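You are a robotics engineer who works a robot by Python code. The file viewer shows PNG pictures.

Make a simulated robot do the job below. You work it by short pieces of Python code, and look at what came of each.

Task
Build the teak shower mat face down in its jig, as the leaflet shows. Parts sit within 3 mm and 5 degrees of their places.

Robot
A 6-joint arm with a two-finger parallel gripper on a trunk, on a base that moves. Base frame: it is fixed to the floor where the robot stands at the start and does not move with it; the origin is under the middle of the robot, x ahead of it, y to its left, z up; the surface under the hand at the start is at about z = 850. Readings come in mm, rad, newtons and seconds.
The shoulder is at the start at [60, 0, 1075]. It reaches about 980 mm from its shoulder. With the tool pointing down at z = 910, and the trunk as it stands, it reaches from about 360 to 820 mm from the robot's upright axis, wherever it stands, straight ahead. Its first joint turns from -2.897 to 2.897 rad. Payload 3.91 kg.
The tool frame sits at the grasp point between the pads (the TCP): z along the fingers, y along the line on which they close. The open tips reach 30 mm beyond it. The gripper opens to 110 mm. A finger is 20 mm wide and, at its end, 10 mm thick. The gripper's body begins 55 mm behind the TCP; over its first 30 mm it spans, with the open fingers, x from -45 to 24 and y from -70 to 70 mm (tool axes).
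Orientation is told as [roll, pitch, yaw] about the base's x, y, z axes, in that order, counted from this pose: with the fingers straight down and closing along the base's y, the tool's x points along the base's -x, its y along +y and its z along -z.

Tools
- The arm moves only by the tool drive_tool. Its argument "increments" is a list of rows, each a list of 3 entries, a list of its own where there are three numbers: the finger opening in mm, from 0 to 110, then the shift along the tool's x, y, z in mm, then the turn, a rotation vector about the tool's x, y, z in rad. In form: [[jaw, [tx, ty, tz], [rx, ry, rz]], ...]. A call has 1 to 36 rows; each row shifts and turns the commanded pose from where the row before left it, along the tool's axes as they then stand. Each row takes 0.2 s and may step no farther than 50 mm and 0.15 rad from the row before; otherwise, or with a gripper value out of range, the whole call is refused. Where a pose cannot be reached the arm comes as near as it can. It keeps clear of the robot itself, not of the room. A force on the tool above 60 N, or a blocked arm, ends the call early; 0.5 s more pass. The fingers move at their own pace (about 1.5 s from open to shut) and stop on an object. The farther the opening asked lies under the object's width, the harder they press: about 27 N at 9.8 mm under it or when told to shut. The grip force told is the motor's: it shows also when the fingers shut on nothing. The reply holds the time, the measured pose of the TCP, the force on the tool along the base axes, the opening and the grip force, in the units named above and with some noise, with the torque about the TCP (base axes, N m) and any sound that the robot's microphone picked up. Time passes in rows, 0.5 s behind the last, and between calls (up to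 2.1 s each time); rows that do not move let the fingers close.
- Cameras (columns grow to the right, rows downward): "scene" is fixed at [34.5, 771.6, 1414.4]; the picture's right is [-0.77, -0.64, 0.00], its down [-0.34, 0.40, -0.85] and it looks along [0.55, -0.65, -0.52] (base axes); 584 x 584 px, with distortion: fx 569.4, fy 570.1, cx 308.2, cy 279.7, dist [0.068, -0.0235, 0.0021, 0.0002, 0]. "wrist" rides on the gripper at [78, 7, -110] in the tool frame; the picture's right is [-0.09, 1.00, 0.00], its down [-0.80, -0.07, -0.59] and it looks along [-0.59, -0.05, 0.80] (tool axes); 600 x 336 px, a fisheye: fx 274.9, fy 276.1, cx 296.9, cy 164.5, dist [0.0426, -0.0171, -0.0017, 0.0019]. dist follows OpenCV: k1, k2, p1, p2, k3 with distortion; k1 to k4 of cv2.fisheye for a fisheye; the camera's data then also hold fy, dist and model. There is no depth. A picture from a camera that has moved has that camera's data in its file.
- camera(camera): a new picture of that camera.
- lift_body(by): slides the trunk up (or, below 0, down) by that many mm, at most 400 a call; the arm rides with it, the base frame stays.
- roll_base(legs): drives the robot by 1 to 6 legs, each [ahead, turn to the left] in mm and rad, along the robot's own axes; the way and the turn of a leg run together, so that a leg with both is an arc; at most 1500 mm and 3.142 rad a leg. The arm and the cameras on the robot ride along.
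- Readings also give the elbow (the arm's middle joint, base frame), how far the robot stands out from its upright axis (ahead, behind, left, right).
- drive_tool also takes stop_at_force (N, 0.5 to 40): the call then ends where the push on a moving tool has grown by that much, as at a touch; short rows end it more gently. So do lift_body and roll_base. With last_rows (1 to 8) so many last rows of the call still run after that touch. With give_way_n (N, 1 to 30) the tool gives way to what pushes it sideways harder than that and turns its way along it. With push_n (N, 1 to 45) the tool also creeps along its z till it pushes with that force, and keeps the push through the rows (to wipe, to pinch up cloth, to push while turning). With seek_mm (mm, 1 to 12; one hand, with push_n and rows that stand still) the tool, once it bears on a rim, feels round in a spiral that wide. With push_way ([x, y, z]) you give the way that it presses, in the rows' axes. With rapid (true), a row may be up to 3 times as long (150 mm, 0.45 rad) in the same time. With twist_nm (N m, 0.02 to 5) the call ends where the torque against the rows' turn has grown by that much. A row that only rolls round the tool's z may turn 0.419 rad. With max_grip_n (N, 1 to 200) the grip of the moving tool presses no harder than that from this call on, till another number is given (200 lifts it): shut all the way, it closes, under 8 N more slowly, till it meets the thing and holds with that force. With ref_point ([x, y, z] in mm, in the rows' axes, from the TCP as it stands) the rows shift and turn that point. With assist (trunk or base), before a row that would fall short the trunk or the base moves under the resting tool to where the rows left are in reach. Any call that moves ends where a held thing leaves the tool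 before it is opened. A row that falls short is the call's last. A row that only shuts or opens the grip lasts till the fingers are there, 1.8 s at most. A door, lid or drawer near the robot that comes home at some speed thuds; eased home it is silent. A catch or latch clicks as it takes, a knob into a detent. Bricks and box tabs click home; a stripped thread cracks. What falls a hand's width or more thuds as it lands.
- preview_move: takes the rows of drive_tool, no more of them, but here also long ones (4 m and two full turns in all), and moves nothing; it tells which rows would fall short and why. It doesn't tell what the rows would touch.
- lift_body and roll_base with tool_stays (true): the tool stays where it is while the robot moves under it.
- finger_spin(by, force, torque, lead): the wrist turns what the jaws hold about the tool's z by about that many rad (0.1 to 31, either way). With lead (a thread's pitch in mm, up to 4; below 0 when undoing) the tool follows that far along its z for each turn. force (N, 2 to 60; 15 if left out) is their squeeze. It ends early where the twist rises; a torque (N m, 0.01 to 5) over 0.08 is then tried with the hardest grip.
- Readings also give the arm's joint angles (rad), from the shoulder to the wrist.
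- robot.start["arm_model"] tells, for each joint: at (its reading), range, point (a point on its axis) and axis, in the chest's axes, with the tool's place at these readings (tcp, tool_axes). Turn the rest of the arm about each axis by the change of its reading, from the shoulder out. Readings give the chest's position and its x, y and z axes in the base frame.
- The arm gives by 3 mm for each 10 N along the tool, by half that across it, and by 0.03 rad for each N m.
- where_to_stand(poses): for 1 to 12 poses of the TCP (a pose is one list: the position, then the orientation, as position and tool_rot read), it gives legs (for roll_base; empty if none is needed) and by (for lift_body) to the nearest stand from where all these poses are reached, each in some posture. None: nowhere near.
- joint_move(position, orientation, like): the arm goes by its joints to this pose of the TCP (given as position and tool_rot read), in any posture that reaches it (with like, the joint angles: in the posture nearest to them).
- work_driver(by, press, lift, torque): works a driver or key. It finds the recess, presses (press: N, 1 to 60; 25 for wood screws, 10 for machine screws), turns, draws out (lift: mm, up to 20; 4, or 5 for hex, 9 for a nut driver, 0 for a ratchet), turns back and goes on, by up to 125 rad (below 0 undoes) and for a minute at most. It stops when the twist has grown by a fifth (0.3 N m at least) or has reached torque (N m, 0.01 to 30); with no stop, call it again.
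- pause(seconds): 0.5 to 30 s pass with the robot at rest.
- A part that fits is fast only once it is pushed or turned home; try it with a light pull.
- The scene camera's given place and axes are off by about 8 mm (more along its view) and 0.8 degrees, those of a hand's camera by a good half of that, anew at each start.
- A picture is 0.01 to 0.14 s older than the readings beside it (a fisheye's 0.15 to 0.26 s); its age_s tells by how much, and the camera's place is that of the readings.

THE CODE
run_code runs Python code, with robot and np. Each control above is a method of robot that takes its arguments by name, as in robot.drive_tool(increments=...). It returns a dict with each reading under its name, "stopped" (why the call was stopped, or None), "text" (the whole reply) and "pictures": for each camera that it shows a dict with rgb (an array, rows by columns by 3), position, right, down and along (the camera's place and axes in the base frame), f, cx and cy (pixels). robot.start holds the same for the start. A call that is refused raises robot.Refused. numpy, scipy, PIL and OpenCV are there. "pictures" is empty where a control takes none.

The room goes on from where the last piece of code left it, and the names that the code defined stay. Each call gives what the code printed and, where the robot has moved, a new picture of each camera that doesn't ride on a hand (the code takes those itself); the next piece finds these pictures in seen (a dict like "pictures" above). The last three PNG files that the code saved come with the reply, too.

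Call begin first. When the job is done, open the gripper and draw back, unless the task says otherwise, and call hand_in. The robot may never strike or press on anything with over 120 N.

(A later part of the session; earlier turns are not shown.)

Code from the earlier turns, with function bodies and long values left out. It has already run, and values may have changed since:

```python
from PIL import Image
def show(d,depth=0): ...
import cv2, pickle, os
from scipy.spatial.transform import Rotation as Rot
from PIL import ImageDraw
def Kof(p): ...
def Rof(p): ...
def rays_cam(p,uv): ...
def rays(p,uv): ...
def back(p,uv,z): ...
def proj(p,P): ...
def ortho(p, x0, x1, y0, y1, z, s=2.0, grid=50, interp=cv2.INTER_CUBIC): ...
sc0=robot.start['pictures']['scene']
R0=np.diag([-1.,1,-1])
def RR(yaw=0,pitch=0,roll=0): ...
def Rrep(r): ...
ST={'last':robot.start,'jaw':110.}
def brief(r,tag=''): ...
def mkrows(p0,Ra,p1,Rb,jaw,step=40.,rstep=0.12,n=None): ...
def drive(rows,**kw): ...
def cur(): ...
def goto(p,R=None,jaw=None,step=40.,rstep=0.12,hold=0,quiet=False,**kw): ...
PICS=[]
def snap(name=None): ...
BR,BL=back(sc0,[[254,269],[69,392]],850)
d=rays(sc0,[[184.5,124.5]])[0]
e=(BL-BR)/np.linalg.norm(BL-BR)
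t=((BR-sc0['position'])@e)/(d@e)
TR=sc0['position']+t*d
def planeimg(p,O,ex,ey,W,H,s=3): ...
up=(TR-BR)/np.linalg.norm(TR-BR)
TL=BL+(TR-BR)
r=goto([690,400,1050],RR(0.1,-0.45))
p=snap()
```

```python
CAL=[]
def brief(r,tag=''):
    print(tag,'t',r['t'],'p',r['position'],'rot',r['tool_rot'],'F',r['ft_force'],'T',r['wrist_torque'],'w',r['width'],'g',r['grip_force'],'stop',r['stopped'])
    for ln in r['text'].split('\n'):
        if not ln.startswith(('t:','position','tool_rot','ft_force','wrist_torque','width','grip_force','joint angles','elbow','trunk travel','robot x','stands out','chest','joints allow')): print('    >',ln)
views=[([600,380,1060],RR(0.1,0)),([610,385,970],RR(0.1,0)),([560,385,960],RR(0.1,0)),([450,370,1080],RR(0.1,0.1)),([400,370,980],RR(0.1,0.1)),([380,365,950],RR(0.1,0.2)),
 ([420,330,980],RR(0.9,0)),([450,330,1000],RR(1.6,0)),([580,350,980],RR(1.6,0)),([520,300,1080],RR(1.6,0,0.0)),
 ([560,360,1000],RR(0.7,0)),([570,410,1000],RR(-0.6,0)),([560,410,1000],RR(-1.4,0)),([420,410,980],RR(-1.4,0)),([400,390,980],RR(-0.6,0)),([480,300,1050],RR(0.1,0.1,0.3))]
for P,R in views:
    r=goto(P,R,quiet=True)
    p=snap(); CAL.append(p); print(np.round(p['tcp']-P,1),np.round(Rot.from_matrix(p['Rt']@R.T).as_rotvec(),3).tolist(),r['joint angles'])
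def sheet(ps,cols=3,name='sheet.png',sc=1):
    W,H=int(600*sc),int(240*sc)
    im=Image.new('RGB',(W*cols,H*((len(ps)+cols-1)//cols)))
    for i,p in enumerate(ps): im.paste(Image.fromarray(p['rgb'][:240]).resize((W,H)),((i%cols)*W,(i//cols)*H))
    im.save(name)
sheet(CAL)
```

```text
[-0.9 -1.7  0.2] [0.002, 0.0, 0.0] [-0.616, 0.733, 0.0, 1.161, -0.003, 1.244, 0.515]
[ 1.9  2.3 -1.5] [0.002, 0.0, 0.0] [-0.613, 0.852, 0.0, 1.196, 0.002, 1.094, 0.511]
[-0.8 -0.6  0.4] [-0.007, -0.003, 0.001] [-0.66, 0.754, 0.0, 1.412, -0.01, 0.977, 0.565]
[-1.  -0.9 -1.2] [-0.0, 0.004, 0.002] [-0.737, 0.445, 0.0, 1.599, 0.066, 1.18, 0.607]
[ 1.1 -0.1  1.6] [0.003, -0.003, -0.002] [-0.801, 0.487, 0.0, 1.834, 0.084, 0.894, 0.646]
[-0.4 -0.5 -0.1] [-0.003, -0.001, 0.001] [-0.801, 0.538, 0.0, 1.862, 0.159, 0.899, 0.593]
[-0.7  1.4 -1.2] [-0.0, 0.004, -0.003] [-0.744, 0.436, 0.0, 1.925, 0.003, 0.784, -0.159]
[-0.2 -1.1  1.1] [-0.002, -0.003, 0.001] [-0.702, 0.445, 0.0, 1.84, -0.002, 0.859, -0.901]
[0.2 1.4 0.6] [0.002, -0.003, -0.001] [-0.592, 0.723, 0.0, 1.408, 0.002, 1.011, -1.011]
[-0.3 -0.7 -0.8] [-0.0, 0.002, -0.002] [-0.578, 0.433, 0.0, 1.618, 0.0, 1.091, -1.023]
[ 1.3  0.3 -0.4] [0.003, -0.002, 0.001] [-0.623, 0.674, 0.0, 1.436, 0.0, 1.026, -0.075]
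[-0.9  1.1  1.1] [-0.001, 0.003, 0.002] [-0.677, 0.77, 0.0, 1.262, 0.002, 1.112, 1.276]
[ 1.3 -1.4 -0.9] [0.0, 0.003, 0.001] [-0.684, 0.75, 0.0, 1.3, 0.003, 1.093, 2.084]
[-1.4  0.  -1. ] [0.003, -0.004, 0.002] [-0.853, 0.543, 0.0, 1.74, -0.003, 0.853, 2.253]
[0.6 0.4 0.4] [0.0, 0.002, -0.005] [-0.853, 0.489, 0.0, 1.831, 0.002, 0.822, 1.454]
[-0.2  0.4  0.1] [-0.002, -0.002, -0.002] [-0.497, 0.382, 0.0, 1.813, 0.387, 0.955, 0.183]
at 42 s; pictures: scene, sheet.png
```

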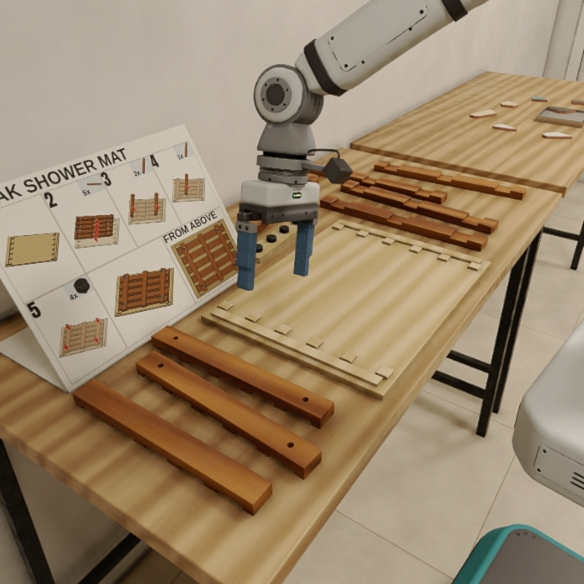

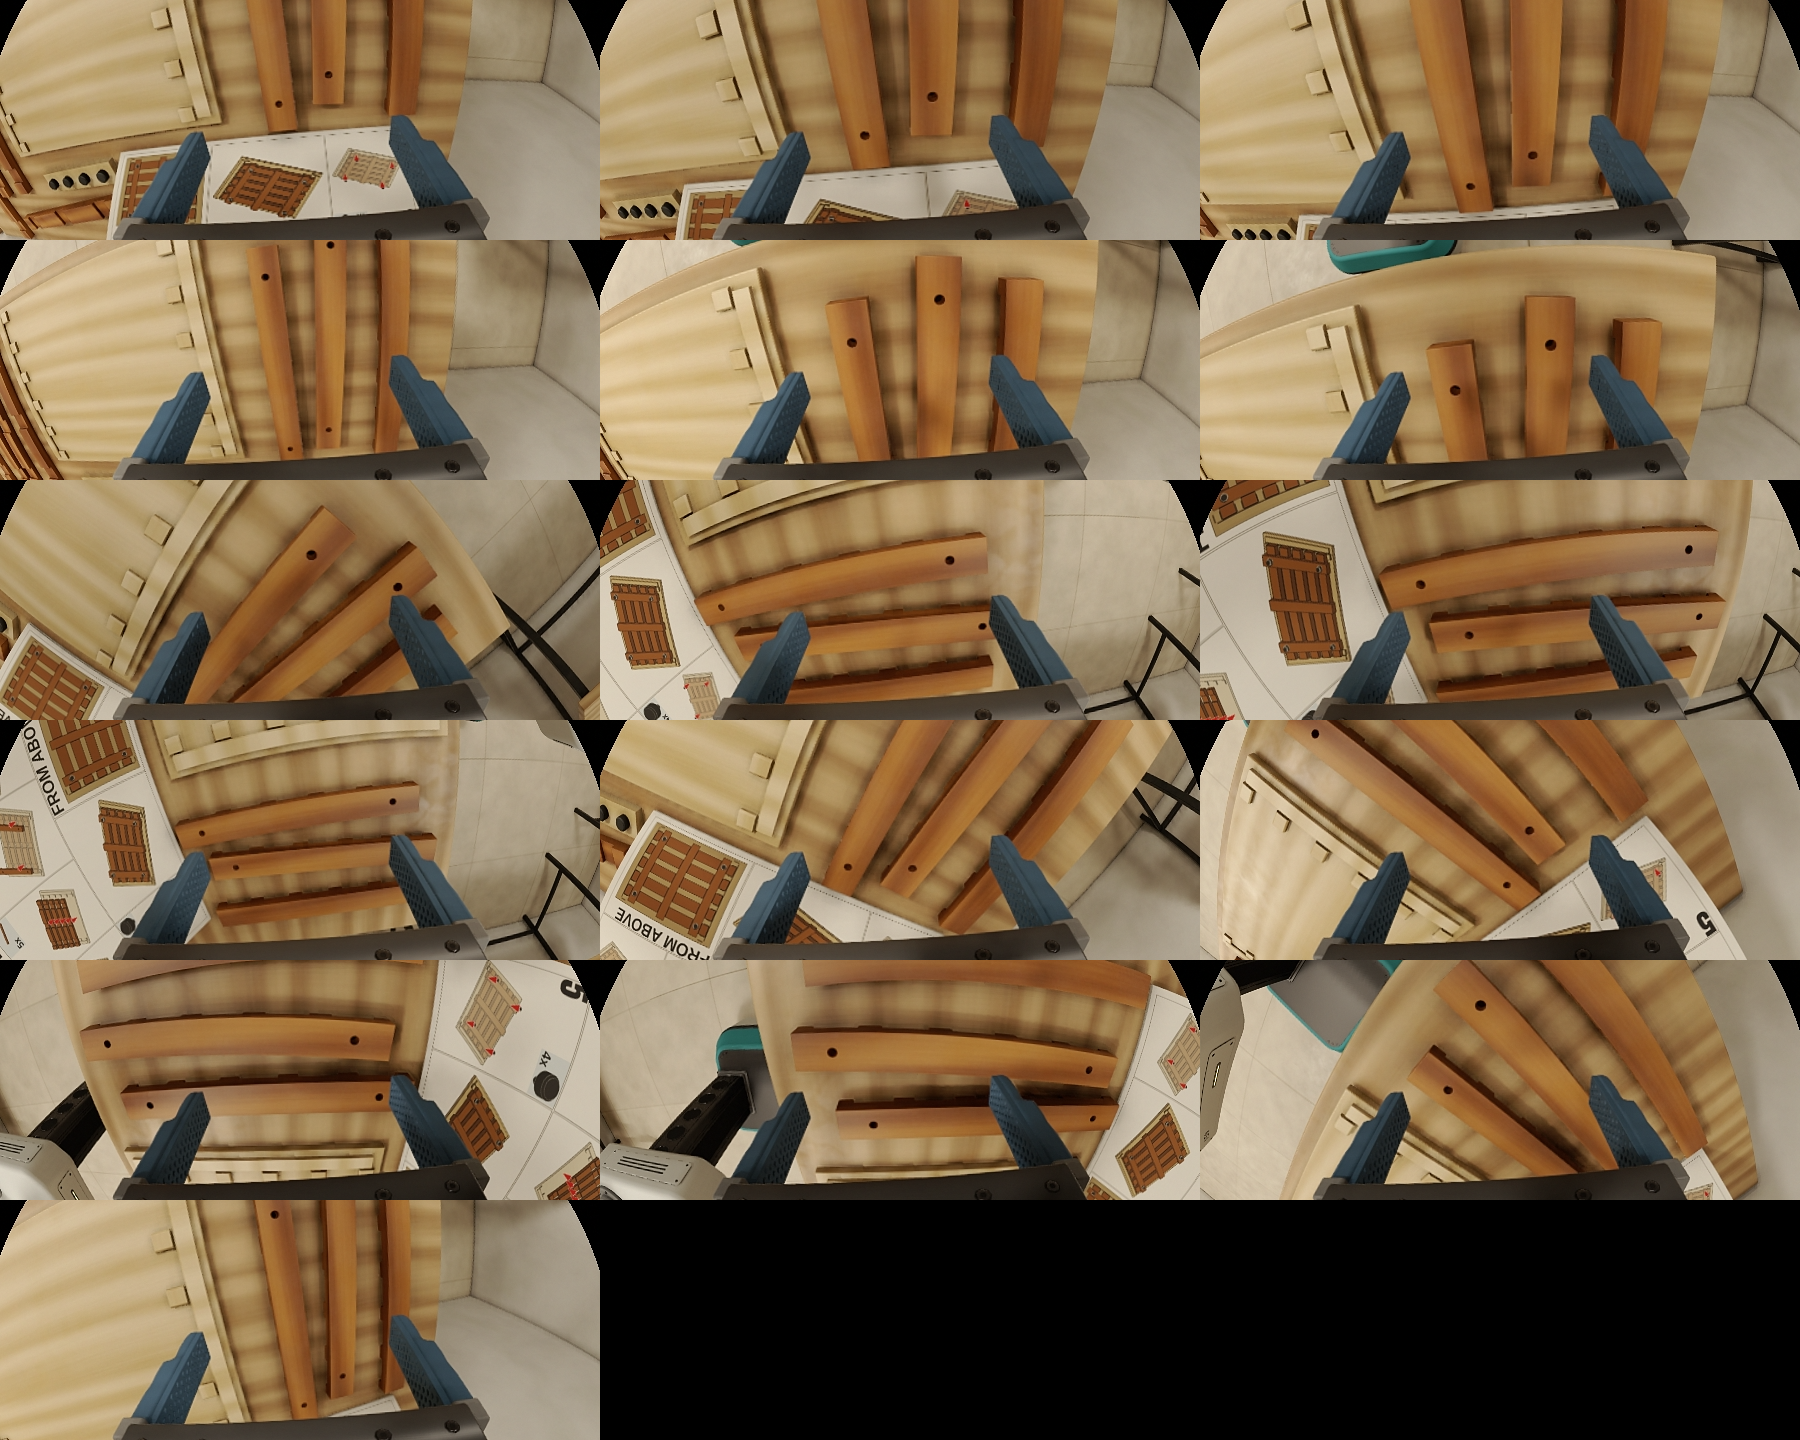

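```python
from scipy.optimize import least_squares
from scipy import ndimage as ndi
for p in CAL[:6]:
    print(p['Rt'].T@(p['position']-p['tcp']), Rot.from_matrix(p['Rt'].T@Rof(p)).as_rotvec()*1000, p['age_s'])
man={0:{1:(278,104),3:(328,75)},1:{1:(265,135),3:(332,97)},2:{1:(270,186),3:(332,155)},3:{0:(265,37),1:(290,209),3:(328,190)},4:{0:(252,103),2:(339,59)},5:{0:(255,150),2:(350,105)},
6:{0:(311,75),2:(397,107)},7:{0:(349,80),1:(121,127),2:(382,146)},8:{0:(489,69),1:(220,104),2:(499,136),3:(269,155)},9:{0:(392,81),1:(202,113),3:(236,147)},10:{1:(248,147),3:(312,148)},11:{0:(115,14),1:(307,165),3:(329,110)},
12:{0:(150,145),1:(379,137),2:(107,84),3:(354,81)},13:{0:(273,165),1:(493,158),2:(232,92),3:(489,110)},14:{0:(248,130),2:(280,45)},15:{0:(274,14),1:(304,205),3:(342,176)}}
def holec(p,uv,rad=9):
    g=p['rgb'][...,0].astype(float); u,v=int(round(uv[0])),int(round(uv[1]))
    v0=max(0,v-rad);u0=max(0,u-rad)
    w=g[v0:v+rad+1,u0:u+rad+1]
    lo=g[max(0,v-2):v+3,u-2:u+3].min(); hi=np.median(w)
    big=cv2.resize(w,None,fx=8,fy=8,interpolation=cv2.INTER_CUBIC)
    m=big<(lo*0.35+hi*0.65)
    lab,n=ndi.label(m); l=lab[int((v-v0+.5)*8),int((u-u0+.5)*8)]
    if l==0: return None
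    mm=ndi.binary_fill_holes(lab==l); yy,xx=np.nonzero(mm)
    return np.array([(xx.mean()+.5)/8-.5+u0,(yy.mean()+.5)/8-.5+v0]),mm.sum()/64
OBS=[]
for i,dd in man.items():
    for j,uv in dd.items():
        h=holec(CAL[i],uv)
        if h is not None and np.linalg.norm(h[0]-uv)<2: OBS.append((i,j,h[0]))
        else: print('bad',i,j,h)
def corr(p,x):
    q=dict(p); R=Rof(p); Rn=R@Rot.from_rotvec(x[3:6]).as_matrix()
    q['position']=np.array(p['position'])+R@x[:3]; q['right'],q['down'],q['along']=Rn.T
    return q
H0=np.array([[410,328,878],[661,357,878],[378,405,878],[624,413,878.]])
def res(x):
    H=x[6:].reshape(-1,3); out=[]
    for i,j,uv in OBS: out+=list(proj(corr(CAL[i],x),H[j])[0]-uv)
    return np.array(out)
s=least_squares(res,np.r_[np.zeros(6),H0.ravel()],x_scale=np.r_[1,1,1,.003,.003,.003,np.ones(12)])
print(s.x[:3],s.x[3:6]*1000,'\n',s.x[6:].reshape(-1,3),np.sqrt(np.mean(s.fun**2)))
C=np.linalg.inv(s.jac.T@s.jac)*np.mean(s.fun**2); print(np.sqrt(np.diag(C))*np.r_[1,1,1,1000,1000,1000,np.ones(12)])
for (i,j,uv),e in zip(OBS,s.fun.reshape(-1,2)): print(i,j,e,end='; ')
DX=s.x[:6]; H=s.x[6:].reshape(-1,3); print(np.linalg.norm(H[0]-H[1]),np.linalg.norm(H[2]-H[3]))
```

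```text
[  76.96    9.45 -109.68] [-480.71 -526.73 1595.42] 0.177
[  79.94    5.83 -109.39] [-478.9  -526.25 1594.52] 0.174
[  78.97    8.26 -110.72] [-481.94 -526.33 1595.25] 0.172
[  79.03    6.85 -112.2 ] [-483.87 -526.66 1597.89] 0.185
[  78.59    8.58 -109.48] [-482.97 -524.68 1595.61] 0.199
[  77.91    9.9  -108.88] [-484.05 -528.13 1599.67] 0.197
[-0.69 -4.53 -0.78] [2.4  1.02 7.24] 
 [[401.38 331.56 869.74]
 [647.34 359.17 870.8 ]
 [363.66 404.88 870.08]
 [610.92 415.42 870.79]] 0.5891199970305941
[0.52 0.92 0.98 2.1  1.76 1.29 0.23 0.23 1.25 0.36 0.24 1.25 0.27 0.26 1.32 0.29 0.23 1.26]
0 1 [-0.78 -0.49]; 0 3 [-0.61 -0.61]; 1 1 [1.37 0.56]; 1 3 [2.06 0.38]; 2 1 [-0.96 -0.32]; 2 3 [-1.05 -0.31]; 3 0 [0.63 0.34]; 3 1 [ 0.43 -0.12]; 3 3 [ 0.46 -0.04]; 4 0 [-0.67 -0.3 ]; 4 2 [-0.65 -0.33]; 5 0 [-0.89 -0.22]; 5 2 [-0.64 -0.61]; 6 0 [-0.1   1.55]; 6 2 [-0.03  1.72]; 7 0 [0.98 0.26]; 7 1 [0.3  0.79]; 7 2 [0.81 0.04]; 8 0 [-0.21 -0.63]; 8 1 [-0.11 -0.31]; 8 2 [-0.33 -0.69]; 8 3 [ 0.03 -0.18]; 9 0 [ 0.42 -0.73]; 9 1 [ 0.18 -0.15]; 9 3 [ 0.4  -0.02]; 10 1 [-0.16 -0.08]; 10 3 [-0.51 -0.02]; 11 0 [-0.77 -0.32]; 11 1 [-0.49  0.11]; 11 3 [-0.64  0.11]; 12 0 [ 0.28 -0.32]; 12 1 [ 0.32 -0.43]; 12 2 [-0.13 -0.2 ]; 12 3 [ 0.46 -0.31]; 13 0 [-0.09 -0.28]; 13 1 [-0.39  0.09]; 13 2 [-0.09  0.01]; 13 3 [-0.21  0.25]; 14 0 [ 0.84 -0.45]; 14 2 [0.73 0.01]; 15 0 [-0.16  0.54]; 15 1 [-0.01  0.86]; 15 3 [-0.03  0.78]; 247.51088427742658 247.48694869501216
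at 42 s; pictures: none, as the robot has not moved
```

```python
offs=np.array([p['Rt'].T@(p['position']-p['tcp']) for p in CAL]); print(offs.mean(0),offs.std(0))
RM=Rot.from_matrix([p['Rt'].T@Rof(p) for p in CAL]).mean().as_matrix(); PM=offs.mean(0)
def viatcp(p):
    q=dict(p); q['position']=p['tcp']+p['Rt']@PM; q['right'],q['down'],q['along']=(p['Rt']@RM).T; return q
CAL2=[viatcp(p) for p in CAL]
def res2(x):
    H=x[6:].reshape(-1,3); out=[]
    for i,j,uv in OBS: out+=list(proj(corr(CAL2[i],x),H[j])[0]-uv)
    return np.array(out)
s2=least_squares(res2,np.r_[np.zeros(6),H0.ravel()],x_scale=np.r_[1,1,1,.003,.003,.003,np.ones(12)])
print(s2.x[:3],s2.x[3:6]*1000,'\n',s2.x[6:].reshape(-1,3),np.sqrt(np.mean(s2.fun**2)))
for (P,R),p in zip(views,CAL): print(p['tcp']-P, p['position']-p['Rt']@PM-P)
for k in range(5):
    r=robot.pause(seconds=0.5); q=robot.camera(camera='wrist')['pictures']['wrist']
    print(r['position'],r['tool_rot'],q['position'],q['along'].tolist(),r['robot x, y, heading'],r['chest position'])
```

```text
[  78.26    7.49 -110.4 ] [0.98 1.22 1.14]
[-0.53 -6.18 -1.83] [-5.72  0.23  0.87] 
 [[401.96 330.38 870.17]
 [648.72 359.41 870.84]
 [363.71 403.77 869.65]
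 [611.96 415.74 870.35]] 0.6107569372956594
[-0.9 -1.7  0.2] [ 0.2   0.38 -0.52]
[ 1.9  2.3 -1.5] [ 0.4   0.48 -2.52]
[-0.8 -0.6  0.4] [-1.58  0.1   0.71]
[-1.  -0.9 -1.2] [-1.5  -1.59  0.67]
[ 1.1 -0.1  1.6] [0.58 0.96 0.72]
[-0.4 -0.5 -0.1] [-0.59  1.9  -1.67]
[-0.7  1.4 -1.2] [-0.68  2.24 -2.06]
[-0.2 -1.1  1.1] [0.96 0.04 1.07]
[0.2 1.4 0.6] [ 0.5   1.27 -0.42]
[-0.3 -0.7 -0.8] [ 0.53  1.03 -0.22]
[ 1.3  0.3 -0.4] [-0.78  0.56  2.63]
[-0.9  1.1  1.1] [-0.1  -0.3   0.37]
[ 1.3 -1.4 -0.9] [-0.54 -1.54 -0.86]
[-1.4  0.  -1. ] [-1.82  0.61 -0.39]
[0.6 0.4 0.4] [0.17 0.26 1.15]
[-0.2  0.4  0.1] [-0.65  0.03 -0.27]
[479.8, 300.5, 1050.1] [0.298, 0.098, 0.098] [ 414.8  268.4 1164.6] [0.4897, 0.2362, -0.8393] [-0.2, 0.7, -0.003] [-0.3, -0.7, 1074.5]
[479.8, 300.4, 1050.1] [0.298, 0.098, 0.098] [ 414.8  268.4 1164.6] [0.4897, 0.2362, -0.8393] [-0.2, 0.7, -0.003] [-0.3, -0.8, 1074.5]
[479.8, 300.4, 1050.1] [0.298, 0.098, 0.098] [ 414.8  268.4 1164.6] [0.4897, 0.2362, -0.8393] [-0.2, 0.7, -0.003] [-0.3, -0.8, 1074.5]
[479.8, 300.4, 1050.1] [0.298, 0.098, 0.098] [ 414.8  268.4 1164.6] [0.4897, 0.2362, -0.8393] [-0.2, 0.7, -0.003] [-0.3, -0.8, 1074.5]
[479.8, 300.4, 1050.1] [0.298, 0.098, 0.098] [ 414.8  268.4 1164.6] [0.4897, 0.2362, -0.8393] [-0.2, 0.7, -0.003] [-0.3, -0.8, 1074.5]
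at 45 s; pictures: scene
```

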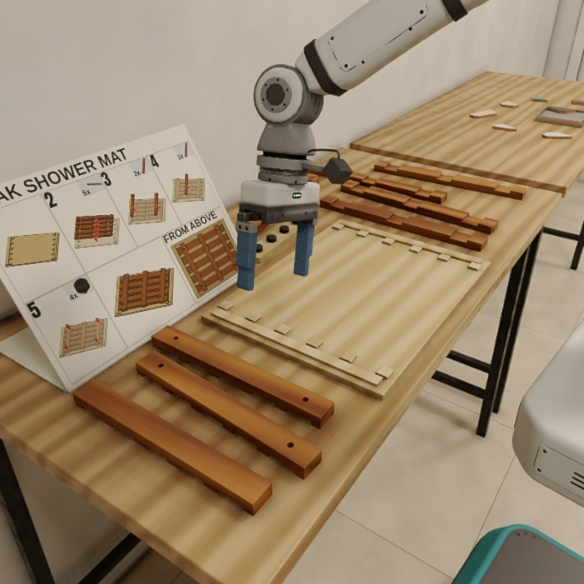

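```python
class Trk:
    # dead-reckoned commanded pose + rigid offset fitted to free-air readings
    def reset(s,r):
        s.p=np.array(r['position'],float); s.R=Rrep(r); s.log=[(s.p.copy(),s.R.copy(),s.p.copy(),s.R.copy())]; s.dR=np.eye(3); s.dp=np.zeros(3); s.epoch=getattr(s,'epoch',0)+1
    def apply(s,rows):
        for j,t,w in rows:
            s.p=s.p+s.R@np.array(t); s.R=s.R@Rot.from_rotvec(w).as_matrix()
    def add(s,r):
        s.log.append((s.p.copy(),s.R.copy(),np.array(r['position'],float),Rrep(r))); s.fit()
    def fit(s):
        L=s.log[-40:]
        A=np.array([l[0] for l in L]);B=np.array([l[2] for l in L]); a=A.mean(0);b=B.mean(0)
        M=(B-b).T@(A-a)/0.7**2+sum(l[3]@l[1].T for l in L)*0.5/0.002**2
        u,_,vt=np.linalg.svd(M); s.dR=u@vt; s.dp=b-s.dR@a
    def pose(s): return s.dR@s.p+s.dp, s.dR@s.R
TK=Trk(); TK.reset(robot.pause(seconds=0.5))
def drive(rows,free=True,**kw):
    r=robot.drive_tool(increments=rows,**kw); ST['last']=r; ST['jaw']=rows[-1][0]
    if r['stopped']: TK.reset(r)
    else:
        TK.apply(rows)
        moved=any(np.linalg.norm(x[1])>0.5 or np.linalg.norm(x[2])>0.003 for x in rows)
        if free and moved: TK.add(r)
    return r
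def cur(): return TK.pose()
def snap(name=None):
    r0=robot.pause(seconds=0.5); ST['last']=r0
    p=robot.camera(camera='wrist')['pictures']['wrist']
    p['tcp']=np.array(r0['position'],float); p['Rt']=Rrep(r0); p['width']=r0['width']; p['joints']=r0['joint angles']
    p['raw']=(TK.p.copy(),TK.R.copy(),TK.epoch); p['cmd']=TK.pose()
    PICS.append(p)
    if name: Image.fromarray(p['rgb']).resize((1500,840),Image.BICUBIC).save(name)
    return p
CALB=[]
for P,R in views[::-1][1:]+[([640,385,1000],RR(0.1,0.15)),([440,370,940],RR(0.1,0)),([440,370,940],RR(1.6,0)),([600,380,940],RR(1.6,0)),([600,390,940],RR(-1.4,0)),([420,380,940],RR(-1.4,0))]:
    r=goto(P,R,quiet=True)
    CALB.append(snap())
for p in CALB:
    pc=TK.dR@p['raw'][0]+TK.dp; Rc=TK.dR@p['raw'][1]
    print(p['tcp']-pc, p['position']-Rc@PM-pc, Rot.from_matrix(p['Rt']@Rc.T).as_rotvec()*1000, Rot.from_matrix(Rof(p)@RM.T@Rc.T).as_rotvec()*1000)
```

```text
[ 1.62 -0.02 -0.48] [-0.5   1.37  0.41] [-3.92 -1.15 -2.15] [-2.19 -0.97 -4.16]
[-0.3   0.08 -0.89] [-0.7   0.23 -0.47] [-2.47  0.6   0.12] [-4.23  0.7  -0.88]
[-0.78 -0.36 -1.79] [-1.04  0.01 -1.27] [-2.58  1.32  0.58] [-3.42  0.74  1.86]
[-0.01  0.49  0.88] [-0.6   0.8  -0.61] [-3.87  0.27 -2.72] [-5.9   1.63 -3.45]
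[ 0.42 -0.7   0.16] [0.31 0.36 0.31] [-0.03 -1.13 -4.05] [ 1.31 -2.99 -3.01]
[1.18 1.64 0.99] [-0.3   2.23  0.05] [ 0.   -1.53 -1.6 ] [-0.33 -0.7  -0.18]
[0.78 0.59 0.18] [ 0.4   1.56 -0.47] [ 0.07 -1.75 -1.22] [-0.98 -0.63 -3.44]
[-0.09 -1.05  0.06] [ 1.93  1.31 -0.49] [ 0.2  -1.77 -1.18] [-0.4  -1.71  0.06]
[-0.52 -0.08  0.09] [ 0.61  0.31 -1.03] [ 0.4   0.79 -0.14] [ 0.33 -1.87 -1.31]
[ 0.56  1.07 -0.24] [-1.02  0.3  -0.5 ] [2.61 0.24 2.17] [1.78 0.62 1.64]
[-0.06  0.93  0.6 ] [-0.22  1.87 -0.68] [-0.07 -2.09  2.91] [ 0.19 -1.5   2.38]
[1.02 0.29 0.98] [-0.15 -0.9   0.89] [ 0.05 -2.2   3.16] [ 0.48 -3.71  3.54]
[-0.85  0.29 -0.68] [-0.17 -1.59 -0.41] [2.74 2.03 4.54] [4.9  1.58 3.99]
[-1.5   0.54 -0.15] [-0.49 -0.18  0.64] [2.93 2.3  4.78] [2.18 1.19 2.82]
[ 0.68 -0.32  0.63] [ 1.51 -2.61  0.24] [7.33 1.9  5.15] [5.31 1.9  3.4 ]
[ 2.31 -0.13 -0.6 ] [ 1.15  0.18 -0.15] [ 0.87  1.14 -0.72] [2.83 1.31 0.28]
[-0.38 -0.33 -0.09] [ 0.35  0.3  -0.89] [ 3.02  0.42 -1.68] [ 5.89  0.57 -2.52]
[ 1.09  0.67 -0.33] [-0.1   1.59 -0.65] [ 0.31 -2.01 -0.82] [-0.77 -2.59 -2.87]
[-1.47 -1.18  0.17] [-1.97  1.04 -0.35] [ 0.32 -2.08 -0.78] [ 2.34  0.25 -1.21]
[-1.66  0.34  1.08] [-2.35  1.11  1.6 ] [-3.4   3.39 -1.88] [-2.71  2.15 -2.09]
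[-0.95 -0.75 -0.18] [-1.23  0.62 -0.26] [-3.39  3.38 -0.03] [-3.6   1.71  0.4 ]
at 92 s; pictures: scene
```

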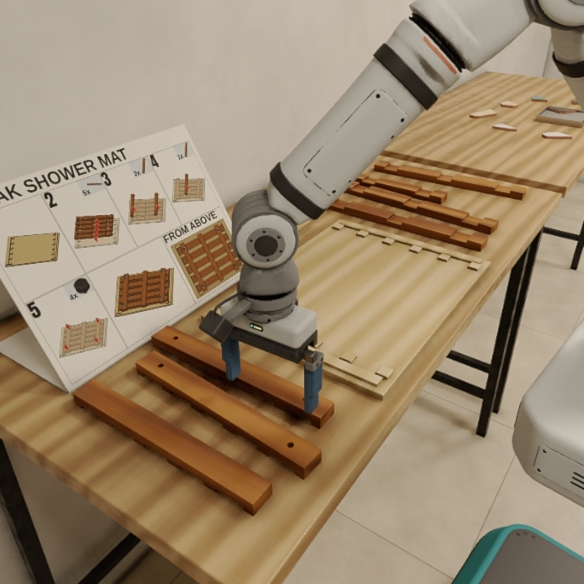

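```python
def mk(p,pos,Rt,PMx,RMx):
    q=dict(p); q['position']=pos+Rt@PMx; q['right'],q['down'],q['along']=(Rt@RMx).T; return q
ALL=CAL+CALB
OB=list(OBS)
Hh=s2.x[6:].reshape(-1,3)
for i,p in enumerate(CALB):
    q=corr(viatcp(p),s2.x)
    for j in range(4):
        uv=proj(q,Hh[j])[0]
        if not(15<uv[0]<585 and 8<uv[1]<205): continue
        c=p['rgb'][int(uv[1])-9 if uv[1]>9 else 0:int(uv[1])+10,int(uv[0])-9:int(uv[0])+10].astype(int)
        if (c[...,2]>c[...,0]).sum()>3: continue
        h=holec(p,uv,rad=11)
        if h is not None and np.linalg.norm(h[0]-uv)<3.5 and h[1]<220: OB.append((i+len(CAL),j,h[0]))
print(len(OB))
N=len(ALL)
def res3(x,parts=False):
    PMx=PM+x[:3]; RMx=RM@Rot.from_rotvec(x[3:6]/1000).as_matrix(); H=x[6:18].reshape(-1,3); D=x[18:18+3*N].reshape(N,3); W=x[18+3*N:].reshape(N,3)
    Q=[mk(p,p['tcp']+D[i],Rot.from_rotvec(W[i]/1000).as_matrix()@p['Rt'],PMx,RMx) for i,p in enumerate(ALL)]
    e=np.array([proj(Q[i],H[j])[0]-uv for i,j,uv in OB])
    e2=np.array([p['tcp']+D[i]-(p['position']-p['Rt']@PM) for i,p in enumerate(ALL)])
    if parts: return e,D,e2,W
    return np.r_[e.ravel()/0.15,D.ravel()/0.7,e2.ravel()/0.7,W.ravel()/0.4]
s3=least_squares(res3,np.r_[np.zeros(6),Hh.ravel(),np.zeros(6*N)],loss='soft_l1',f_scale=2.,max_nfev=25)
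e,D,e2,W=res3(s3.x,True)
C=np.linalg.inv(s3.jac.T@s3.jac); print(s3.x[:6],np.sqrt(np.diag(C))[:18]); print(s3.x[6:18].reshape(4,3)); print(e.std(0),D.std(0),e2.std(0),W.std(0))
e3=np.array([p['tcp']+D[len(CAL)+i]-(TK.dR@p['raw'][0]+TK.dp) for i,p in enumerate(CALB)]); print(e3.std(0)); print(e3)
PMc=PM+s3.x[:3]; RMc=RM@Rot.from_rotvec(s3.x[3:6]/1000).as_matrix(); print(PMc,RMc)
```

```text
99
[ 3.33  0.37  0.62  4.68 -0.99  4.63] [0.28 0.25 1.27 0.89 0.88 0.97 0.18 0.18 1.29 0.19 0.2  1.29 0.21 0.21 1.29 0.17 0.17 1.29]
[[401.76 331.42 871.2 ]
 [647.89 359.5  871.25]
 [363.92 404.66 871.22]
 [611.37 415.72 871.17]]
[0.06 0.08] [0.71 0.71 0.55] [0.69 0.64 0.55] [0.04 0.07 0.17]
[0.73 0.6  0.43]
[[ 0.21  0.43 -0.54]
 [-0.34 -0.11 -0.51]
 [-0.62 -0.22 -0.66]
 [-0.48 -0.09  0.41]
 [ 0.09  0.29  0.09]
 [ 0.88  1.5   0.52]
 [ 0.62  1.13 -0.33]
 [ 0.45  0.56 -0.07]
 [ 0.35  0.81 -0.21]
 [ 0.26 -0.05 -0.16]
 [ 0.87  0.67 -0.01]
 [ 0.51  0.24  0.88]
 [-0.26 -0.37 -0.52]
 [-0.54 -0.17  0.18]
 [ 1.09 -1.38  0.35]
 [ 1.27  0.74 -0.29]
 [-0.04  0.12 -0.51]
 [ 0.27  0.49  0.05]
 [-1.32 -0.07 -0.35]
 [-1.03  0.65  0.76]
 [-1.36 -0.2   0.09]]
[  81.6     7.86 -109.78] [[-0.09 -0.8  -0.59]
 [ 1.   -0.08 -0.05]
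 [-0.   -0.59  0.81]]
at 92 s; pictures: none, as the robot has not moved
```

```python
AM=robot.start['arm_model']
def fk(q,dq=np.zeros(7)):
    R=np.eye(3);t=np.zeros(3)
    for i in range(7):
        a=np.array(AM['axis'][i]); 
        if np.linalg.norm(a)<.5: continue
        a=a/np.linalg.norm(a); c=np.array(AM['point'][i])
        Ri=Rot.from_rotvec(a*(q[i]+dq[i]-AM['at'][i])).as_matrix()
        t=R@(c-Ri@c)+t; R=R@Ri
    return R@np.array(AM['tcp'])+t+[0,0,1075], R@np.array(AM['tool_axes']).T
E=[]
for i,p in enumerate(ALL):
    f,Rf=fk(p['joints']); tr=p['tcp']+D[i]
    E.append(np.r_[tr-f,Rot.from_matrix(p['Rt']@Rf.T).as_rotvec()*1000]); print(np.round(tr),E[-1])
print(np.mean(E,0),np.std(E,0)); print(ST['last']['text'])
```

```text
[ 600.  380. 1060.] [ 0.2  -0.13 -0.91 -0.47  0.42 -1.37]
[610. 387. 968.] [ 0.68 -0.14 -0.84  0.77 -1.15 -1.08]
[558. 384. 960.] [ 0.2  -0.28 -1.02 -0.01  0.79 -0.02]
[ 449.  369. 1080.] [ 0.39  0.96 -0.91  0.25  0.5   1.59]
[400. 370. 981.] [-0.16  0.17 -1.46 -2.26  1.41 -1.95]
[379. 366. 949.] [ 0.2   0.28 -1.16 -0.71  2.75  1.29]
[420. 332. 979.] [ 0.25  0.62 -1.17  0.26  0.26 -1.87]
[ 450.  330. 1001.] [-0.06  0.82 -0.16 -0.5  -2.4   0.7 ]
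[580. 351. 980.] [ 0.37  0.74 -0.11 -1.32 -0.9  -0.94]
[ 520.  300. 1080.] [ 0.22  0.66 -0.53  0.17  1.66 -3.  ]
[ 561.  360. 1001.] [0.12 0.77 0.28 0.6  1.26 1.  ]
[ 570.  410. 1000.] [-0.14  0.34 -0.61 -1.87  1.12 -2.11]
[559. 409. 999.] [-0.69  0.93 -1.02 -0.7   0.35  0.38]
[418. 410. 979.] [-1.14 -0.26 -1.15 -0.57  1.21 -1.31]
[401. 390. 980.] [-0.06 -0.08 -0.85  0.4   0.17 -0.64]
[ 479.  300. 1050.] [ 0.16  0.23 -0.95  0.52 -1.05 -2.17]
[400. 390. 980.] [-0.26  0.88 -0.2  -0.17 -1.38  1.95]
[419. 410. 980.] [ 0.02 -0.06 -0.21  1.46  0.37 -1.  ]
[ 559.  410. 1000.] [-0.14 -0.21 -0.51  0.55  0.88 -1.  ]
[ 569.  410. 1001.] [-0.88  0.56  0.05  0.89 -0.23  0.12]
[ 560.  360. 1001.] [ 0.04  0.49 -0.89 -1.49 -0.24 -1.45]
[ 521.  301. 1081.] [ 0.01  0.88 -0.67  0.65  0.23 -1.  ]
[580. 351. 980.] [ 0.19  0.62 -1.02  0.61  0.21 -2.  ]
[ 450.  330. 1000.] [-0.18  0.23 -0.8  -0.27  0.79 -1.  ]
[420. 331. 980.] [ 0.25  0.75 -1.36 -0.42  3.58  0.01]
[380. 365. 950.] [ 0.18  0.13 -0.81  1.12 -0.85  0.02]
[401. 370. 980.] [ 0.36  0.6  -0.92 -0.73  0.37  0.77]
[ 450.  370. 1081.] [ 0.54  0.06 -0.65 -0.21  0.94 -0.64]
[559. 384. 959.] [-0.14  0.51 -0.39 -0.49  1.14  1.8 ]
[609. 385. 970.] [-0.19  0.6  -0.54 -0.78  1.17  1.3 ]
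[ 601.  378. 1060.] [-0.28 -0.14 -0.76  2.49  1.24  1.57]
[ 641.  386. 1000.] [ 0.24  0.57 -0.44  0.12 -1.73  0.97]
[440. 370. 939.] [-0.34  0.29 -0.8  -1.    1.43  1.2 ]
[440. 370. 940.] [-0.2   1.45 -0.2  -0.09  0.07  0.54]
[598. 380. 940.] [ 0.6   0.81 -0.57 -0.87 -0.7   1.  ]
[599. 391. 941.] [-0.57  0.35 -0.3  -0.83  2.49 -2.04]
[419. 380. 940.] [-0.54  0.76 -0.12  0.48  1.37  0.52]
[-0.02  0.43 -0.67 -0.12  0.47 -0.27] [0.39 0.41 0.4  0.92 1.21 1.33]
t: 92.1
position: [419.0, 379.2, 939.8]
tool_rot: [-0.004, -0.003, -1.4]
ft_force: [0.2, 0.0, 0.5]
mean force: [-0.42, 0.19, -0.03]
wrist_torque: [0.01, -0.01, 0.01]
width: 110.1
grip_force: 0.0
joint angles: [-0.813, 0.564, 0.0, 1.838, -0.002, 0.744, 2.215]
elbow: [230.3, 178.5, 1391.4]
trunk travel left (down, up): [-500.0, 110.0]
robot x, y, heading: [-0.2, 0.7, -0.003]
stands out: [490.0, 260.0, 482.0, 263.0]
chest position: [-0.3, -0.7, 1074.5]
chest axes: [[1.0, 0.0001, -0.0001], [-0.0001, 1.0, -0.0001], [0.0001, 0.0001, 1.0]]
at 92 s; pictures: none, as the robot has not moved
```

```python
FKO=np.array([0,0.43,-0.67]); BASE={'R':np.eye(3),'t':np.zeros(3)}
def fkw(r):
    f,Rf=fk(r['joint angles']); f=f+FKO+[0,0,110-r['trunk travel left (down, up)'][1]]
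    return BASE['R']@f+BASE['t']
def est(r,cam=None):
    Rt=Rrep(r); a=fkw(r)/0.35**2+np.array(r['position'])/0.7**2; w=1/0.35**2+1/0.7**2
    if cam is not None: a=a+(cam['position']-Rt@PM)/0.7**2; w+=1/0.7**2
    return a/w,Rt
def drive(rows,**kw):
    r=robot.drive_tool(increments=rows,**kw); ST['last']=r; ST['jaw']=rows[-1][0]; return r
def cur(): return est(ST['last'])
def snap(name=None):
    r0=robot.pause(seconds=0.5); ST['last']=r0
    p=robot.camera(camera='wrist')['pictures']['wrist']
    pos,Rt=est(r0,p); q=mk(p,pos,Rt,PMc,RMc); q['tcp']=pos; q['Rt']=Rt; q['width']=r0['width']; q['read']=r0; q['campos_raw']=p['position']
    PICS.append(q)
    if name: Image.fromarray(p['rgb']).resize((1500,840),Image.BICUBIC).save(name)
    return q
CALF=[]
for i,p in enumerate(ALL):
    q=mk(p,p['tcp']+D[i],p['Rt'],PMc,RMc); q['tcp']=p['tcp']+D[i]; CALF.append(q)
JV=[]
Y0=0.105
jviews=[([420,300,960],RR(-1.4)),([410,240,940],RR(Y0-1.571)),([510,250,940],RR(Y0-1.571)),([610,260,940],RR(Y0-1.571)),
([610,225,940],RR(Y0)),([500,215,940],RR(Y0)),([410,205,940],RR(Y0)),
([440,-160,940],RR(Y0)),([550,-150,940],RR(Y0)),([660,-140,940],RR(Y0)),
([660,-150,940],RR(Y0+1.571)),([560,-160,940],RR(Y0+1.571)),([460,-170,940],RR(Y0+1.571))]
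for P,R in jviews:
    r=goto(P,R,quiet=True); JV.append(snap()); print(JV[-1]['tcp']-P,end=' ')
sheet(JV[1:])
```

```text
[ 0.13  0.9  -0.4 ] [-1.58  1.26  1.48] [ 1.38 -0.42 -0.85] [ 0.38 -0.78  0.19] [ 0.33 -0.22 -0.21] [-0.87  0.56 -1.19] [ 0.42 -0.27  0.87] [-1.88  0.04  0.55] [1.35 0.63 0.39] [-0.18 -1.55 -0.77] [0.02 0.64 0.21] [ 0.62 -0.96  0.96] [-0.03  0.57 -0.65]
at 117 s; pictures: scene, sheet.png
```

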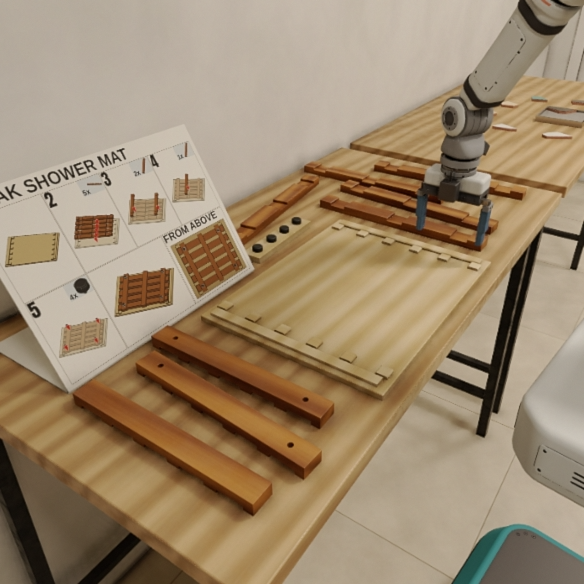

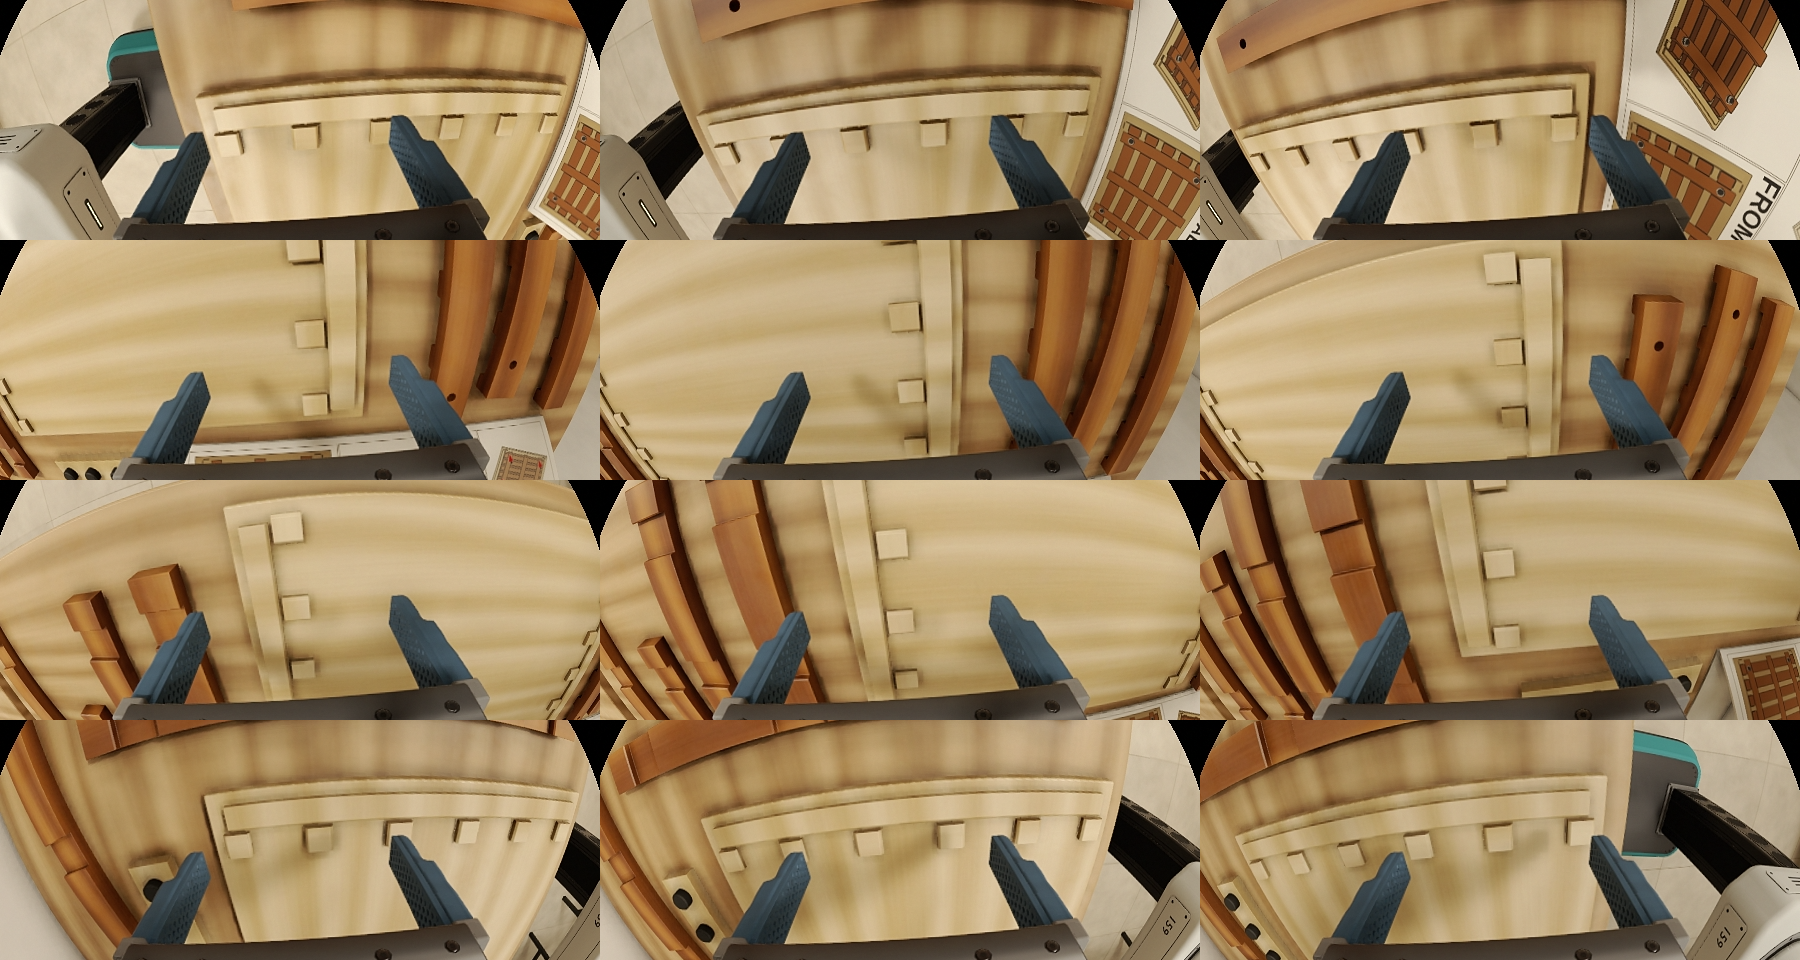

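```python
def F2W(F,uv,z=None):
    uv=np.array(uv,float); c,s_=np.cos(F[2]),np.sin(F[2])
    x=F[0]+c*uv[...,0]-s_*uv[...,1]; y=F[1]+s_*uv[...,0]+c*uv[...,1]
    if z is None: z=uv[...,2]
    return np.stack([x,y,np.zeros_like(x)+z],-1)
def W2F(F,P):
    P=np.array(P,float); c,s_=np.cos(F[2]),np.sin(F[2]); dx=P[...,0]-F[0]; dy=P[...,1]-F[1]
    return np.stack([c*dx+s_*dy,-s_*dx+c*dy],-1)
def orth(p,F,u0,u1,v0,v1,z,s=4.):
    H=int(round((u1-u0)*s)); W=int(round((v1-v0)*s))
    U=u1-(np.arange(H)+.5)/s; V=v1-(np.arange(W)+.5)/s
    UU,VV=np.meshgrid(U,V,indexing='ij')
    uv=proj(p,F2W(F,np.c_[UU.ravel(),VV.ravel()],z)).astype(np.float32)
    return cv2.remap(p['rgb'],uv[:,0].reshape(H,W),uv[:,1].reshape(H,W),cv2.INTER_CUBIC)
def orthim(p,F,u0,u1,v0,v1,z,s=4.,grid=20,lines=(),gain=None):
    a=orth(p,F,u0,u1,v0,v1,z,s)
    if gain: a=np.clip((a.astype(float)-np.median(a.reshape(-1,3),0))*gain+140,0,255).astype(np.uint8)
    im=Image.fromarray(a); d=ImageDraw.Draw(im)
    if grid:
        for x in np.arange(np.ceil(u0/grid)*grid,u1,grid):
            d.text((2,(u1-x)*s-5),'%d'%x,fill=(0,0,255))
            for y in np.arange(np.ceil(v0/grid)*grid,v1,grid):
                a_,b_=(v1-y)*s,(u1-x)*s
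                d.line([a_-2,b_,a_+2,b_],fill=(0,0,255)); d.line([a_,b_-2,a_,b_+2],fill=(0,0,255))
        for y in np.arange(np.ceil(v0/grid)*grid,v1,grid): d.text(((v1-y)*s-8,2),'%d'%y,fill=(0,0,255))
    for L in lines:
        L=np.array(L,float)
        if L.shape[1]==3: L=W2F(F,back(p,proj(p,L),z))
        d.line([((v1-b)*s-.5,(u1-a)*s-.5) for a,b in L],fill=(0,255,255))
    return im
def hcat(ims,name,vert=False):
    if vert:
        im=Image.new('RGB',(max(i.width for i in ims),sum(i.height+4 for i in ims)));y=0
        for i in ims: im.paste(i,(0,y)); y+=i.height+4
    else:
        im=Image.new('RGB',(sum(i.width+4 for i in ims),max(i.height for i in ims)));x=0
        for i in ims: im.paste(i,(x,0)); x+=i.width+4
    if name: im.save(name)
    return im
JF=np.array([525,34,0.105])
hcat([orthim(JV[i],JF,-180,180,160,240,862,s=3.3) for i in range(1,7)],'a.png')
hcat([orthim(JV[i],JF,-180,180,-240,-160,862,s=3.3) for i in range(7,13)],'b.png')
```

```text
at 117 s; pictures: a.png, b.png
```

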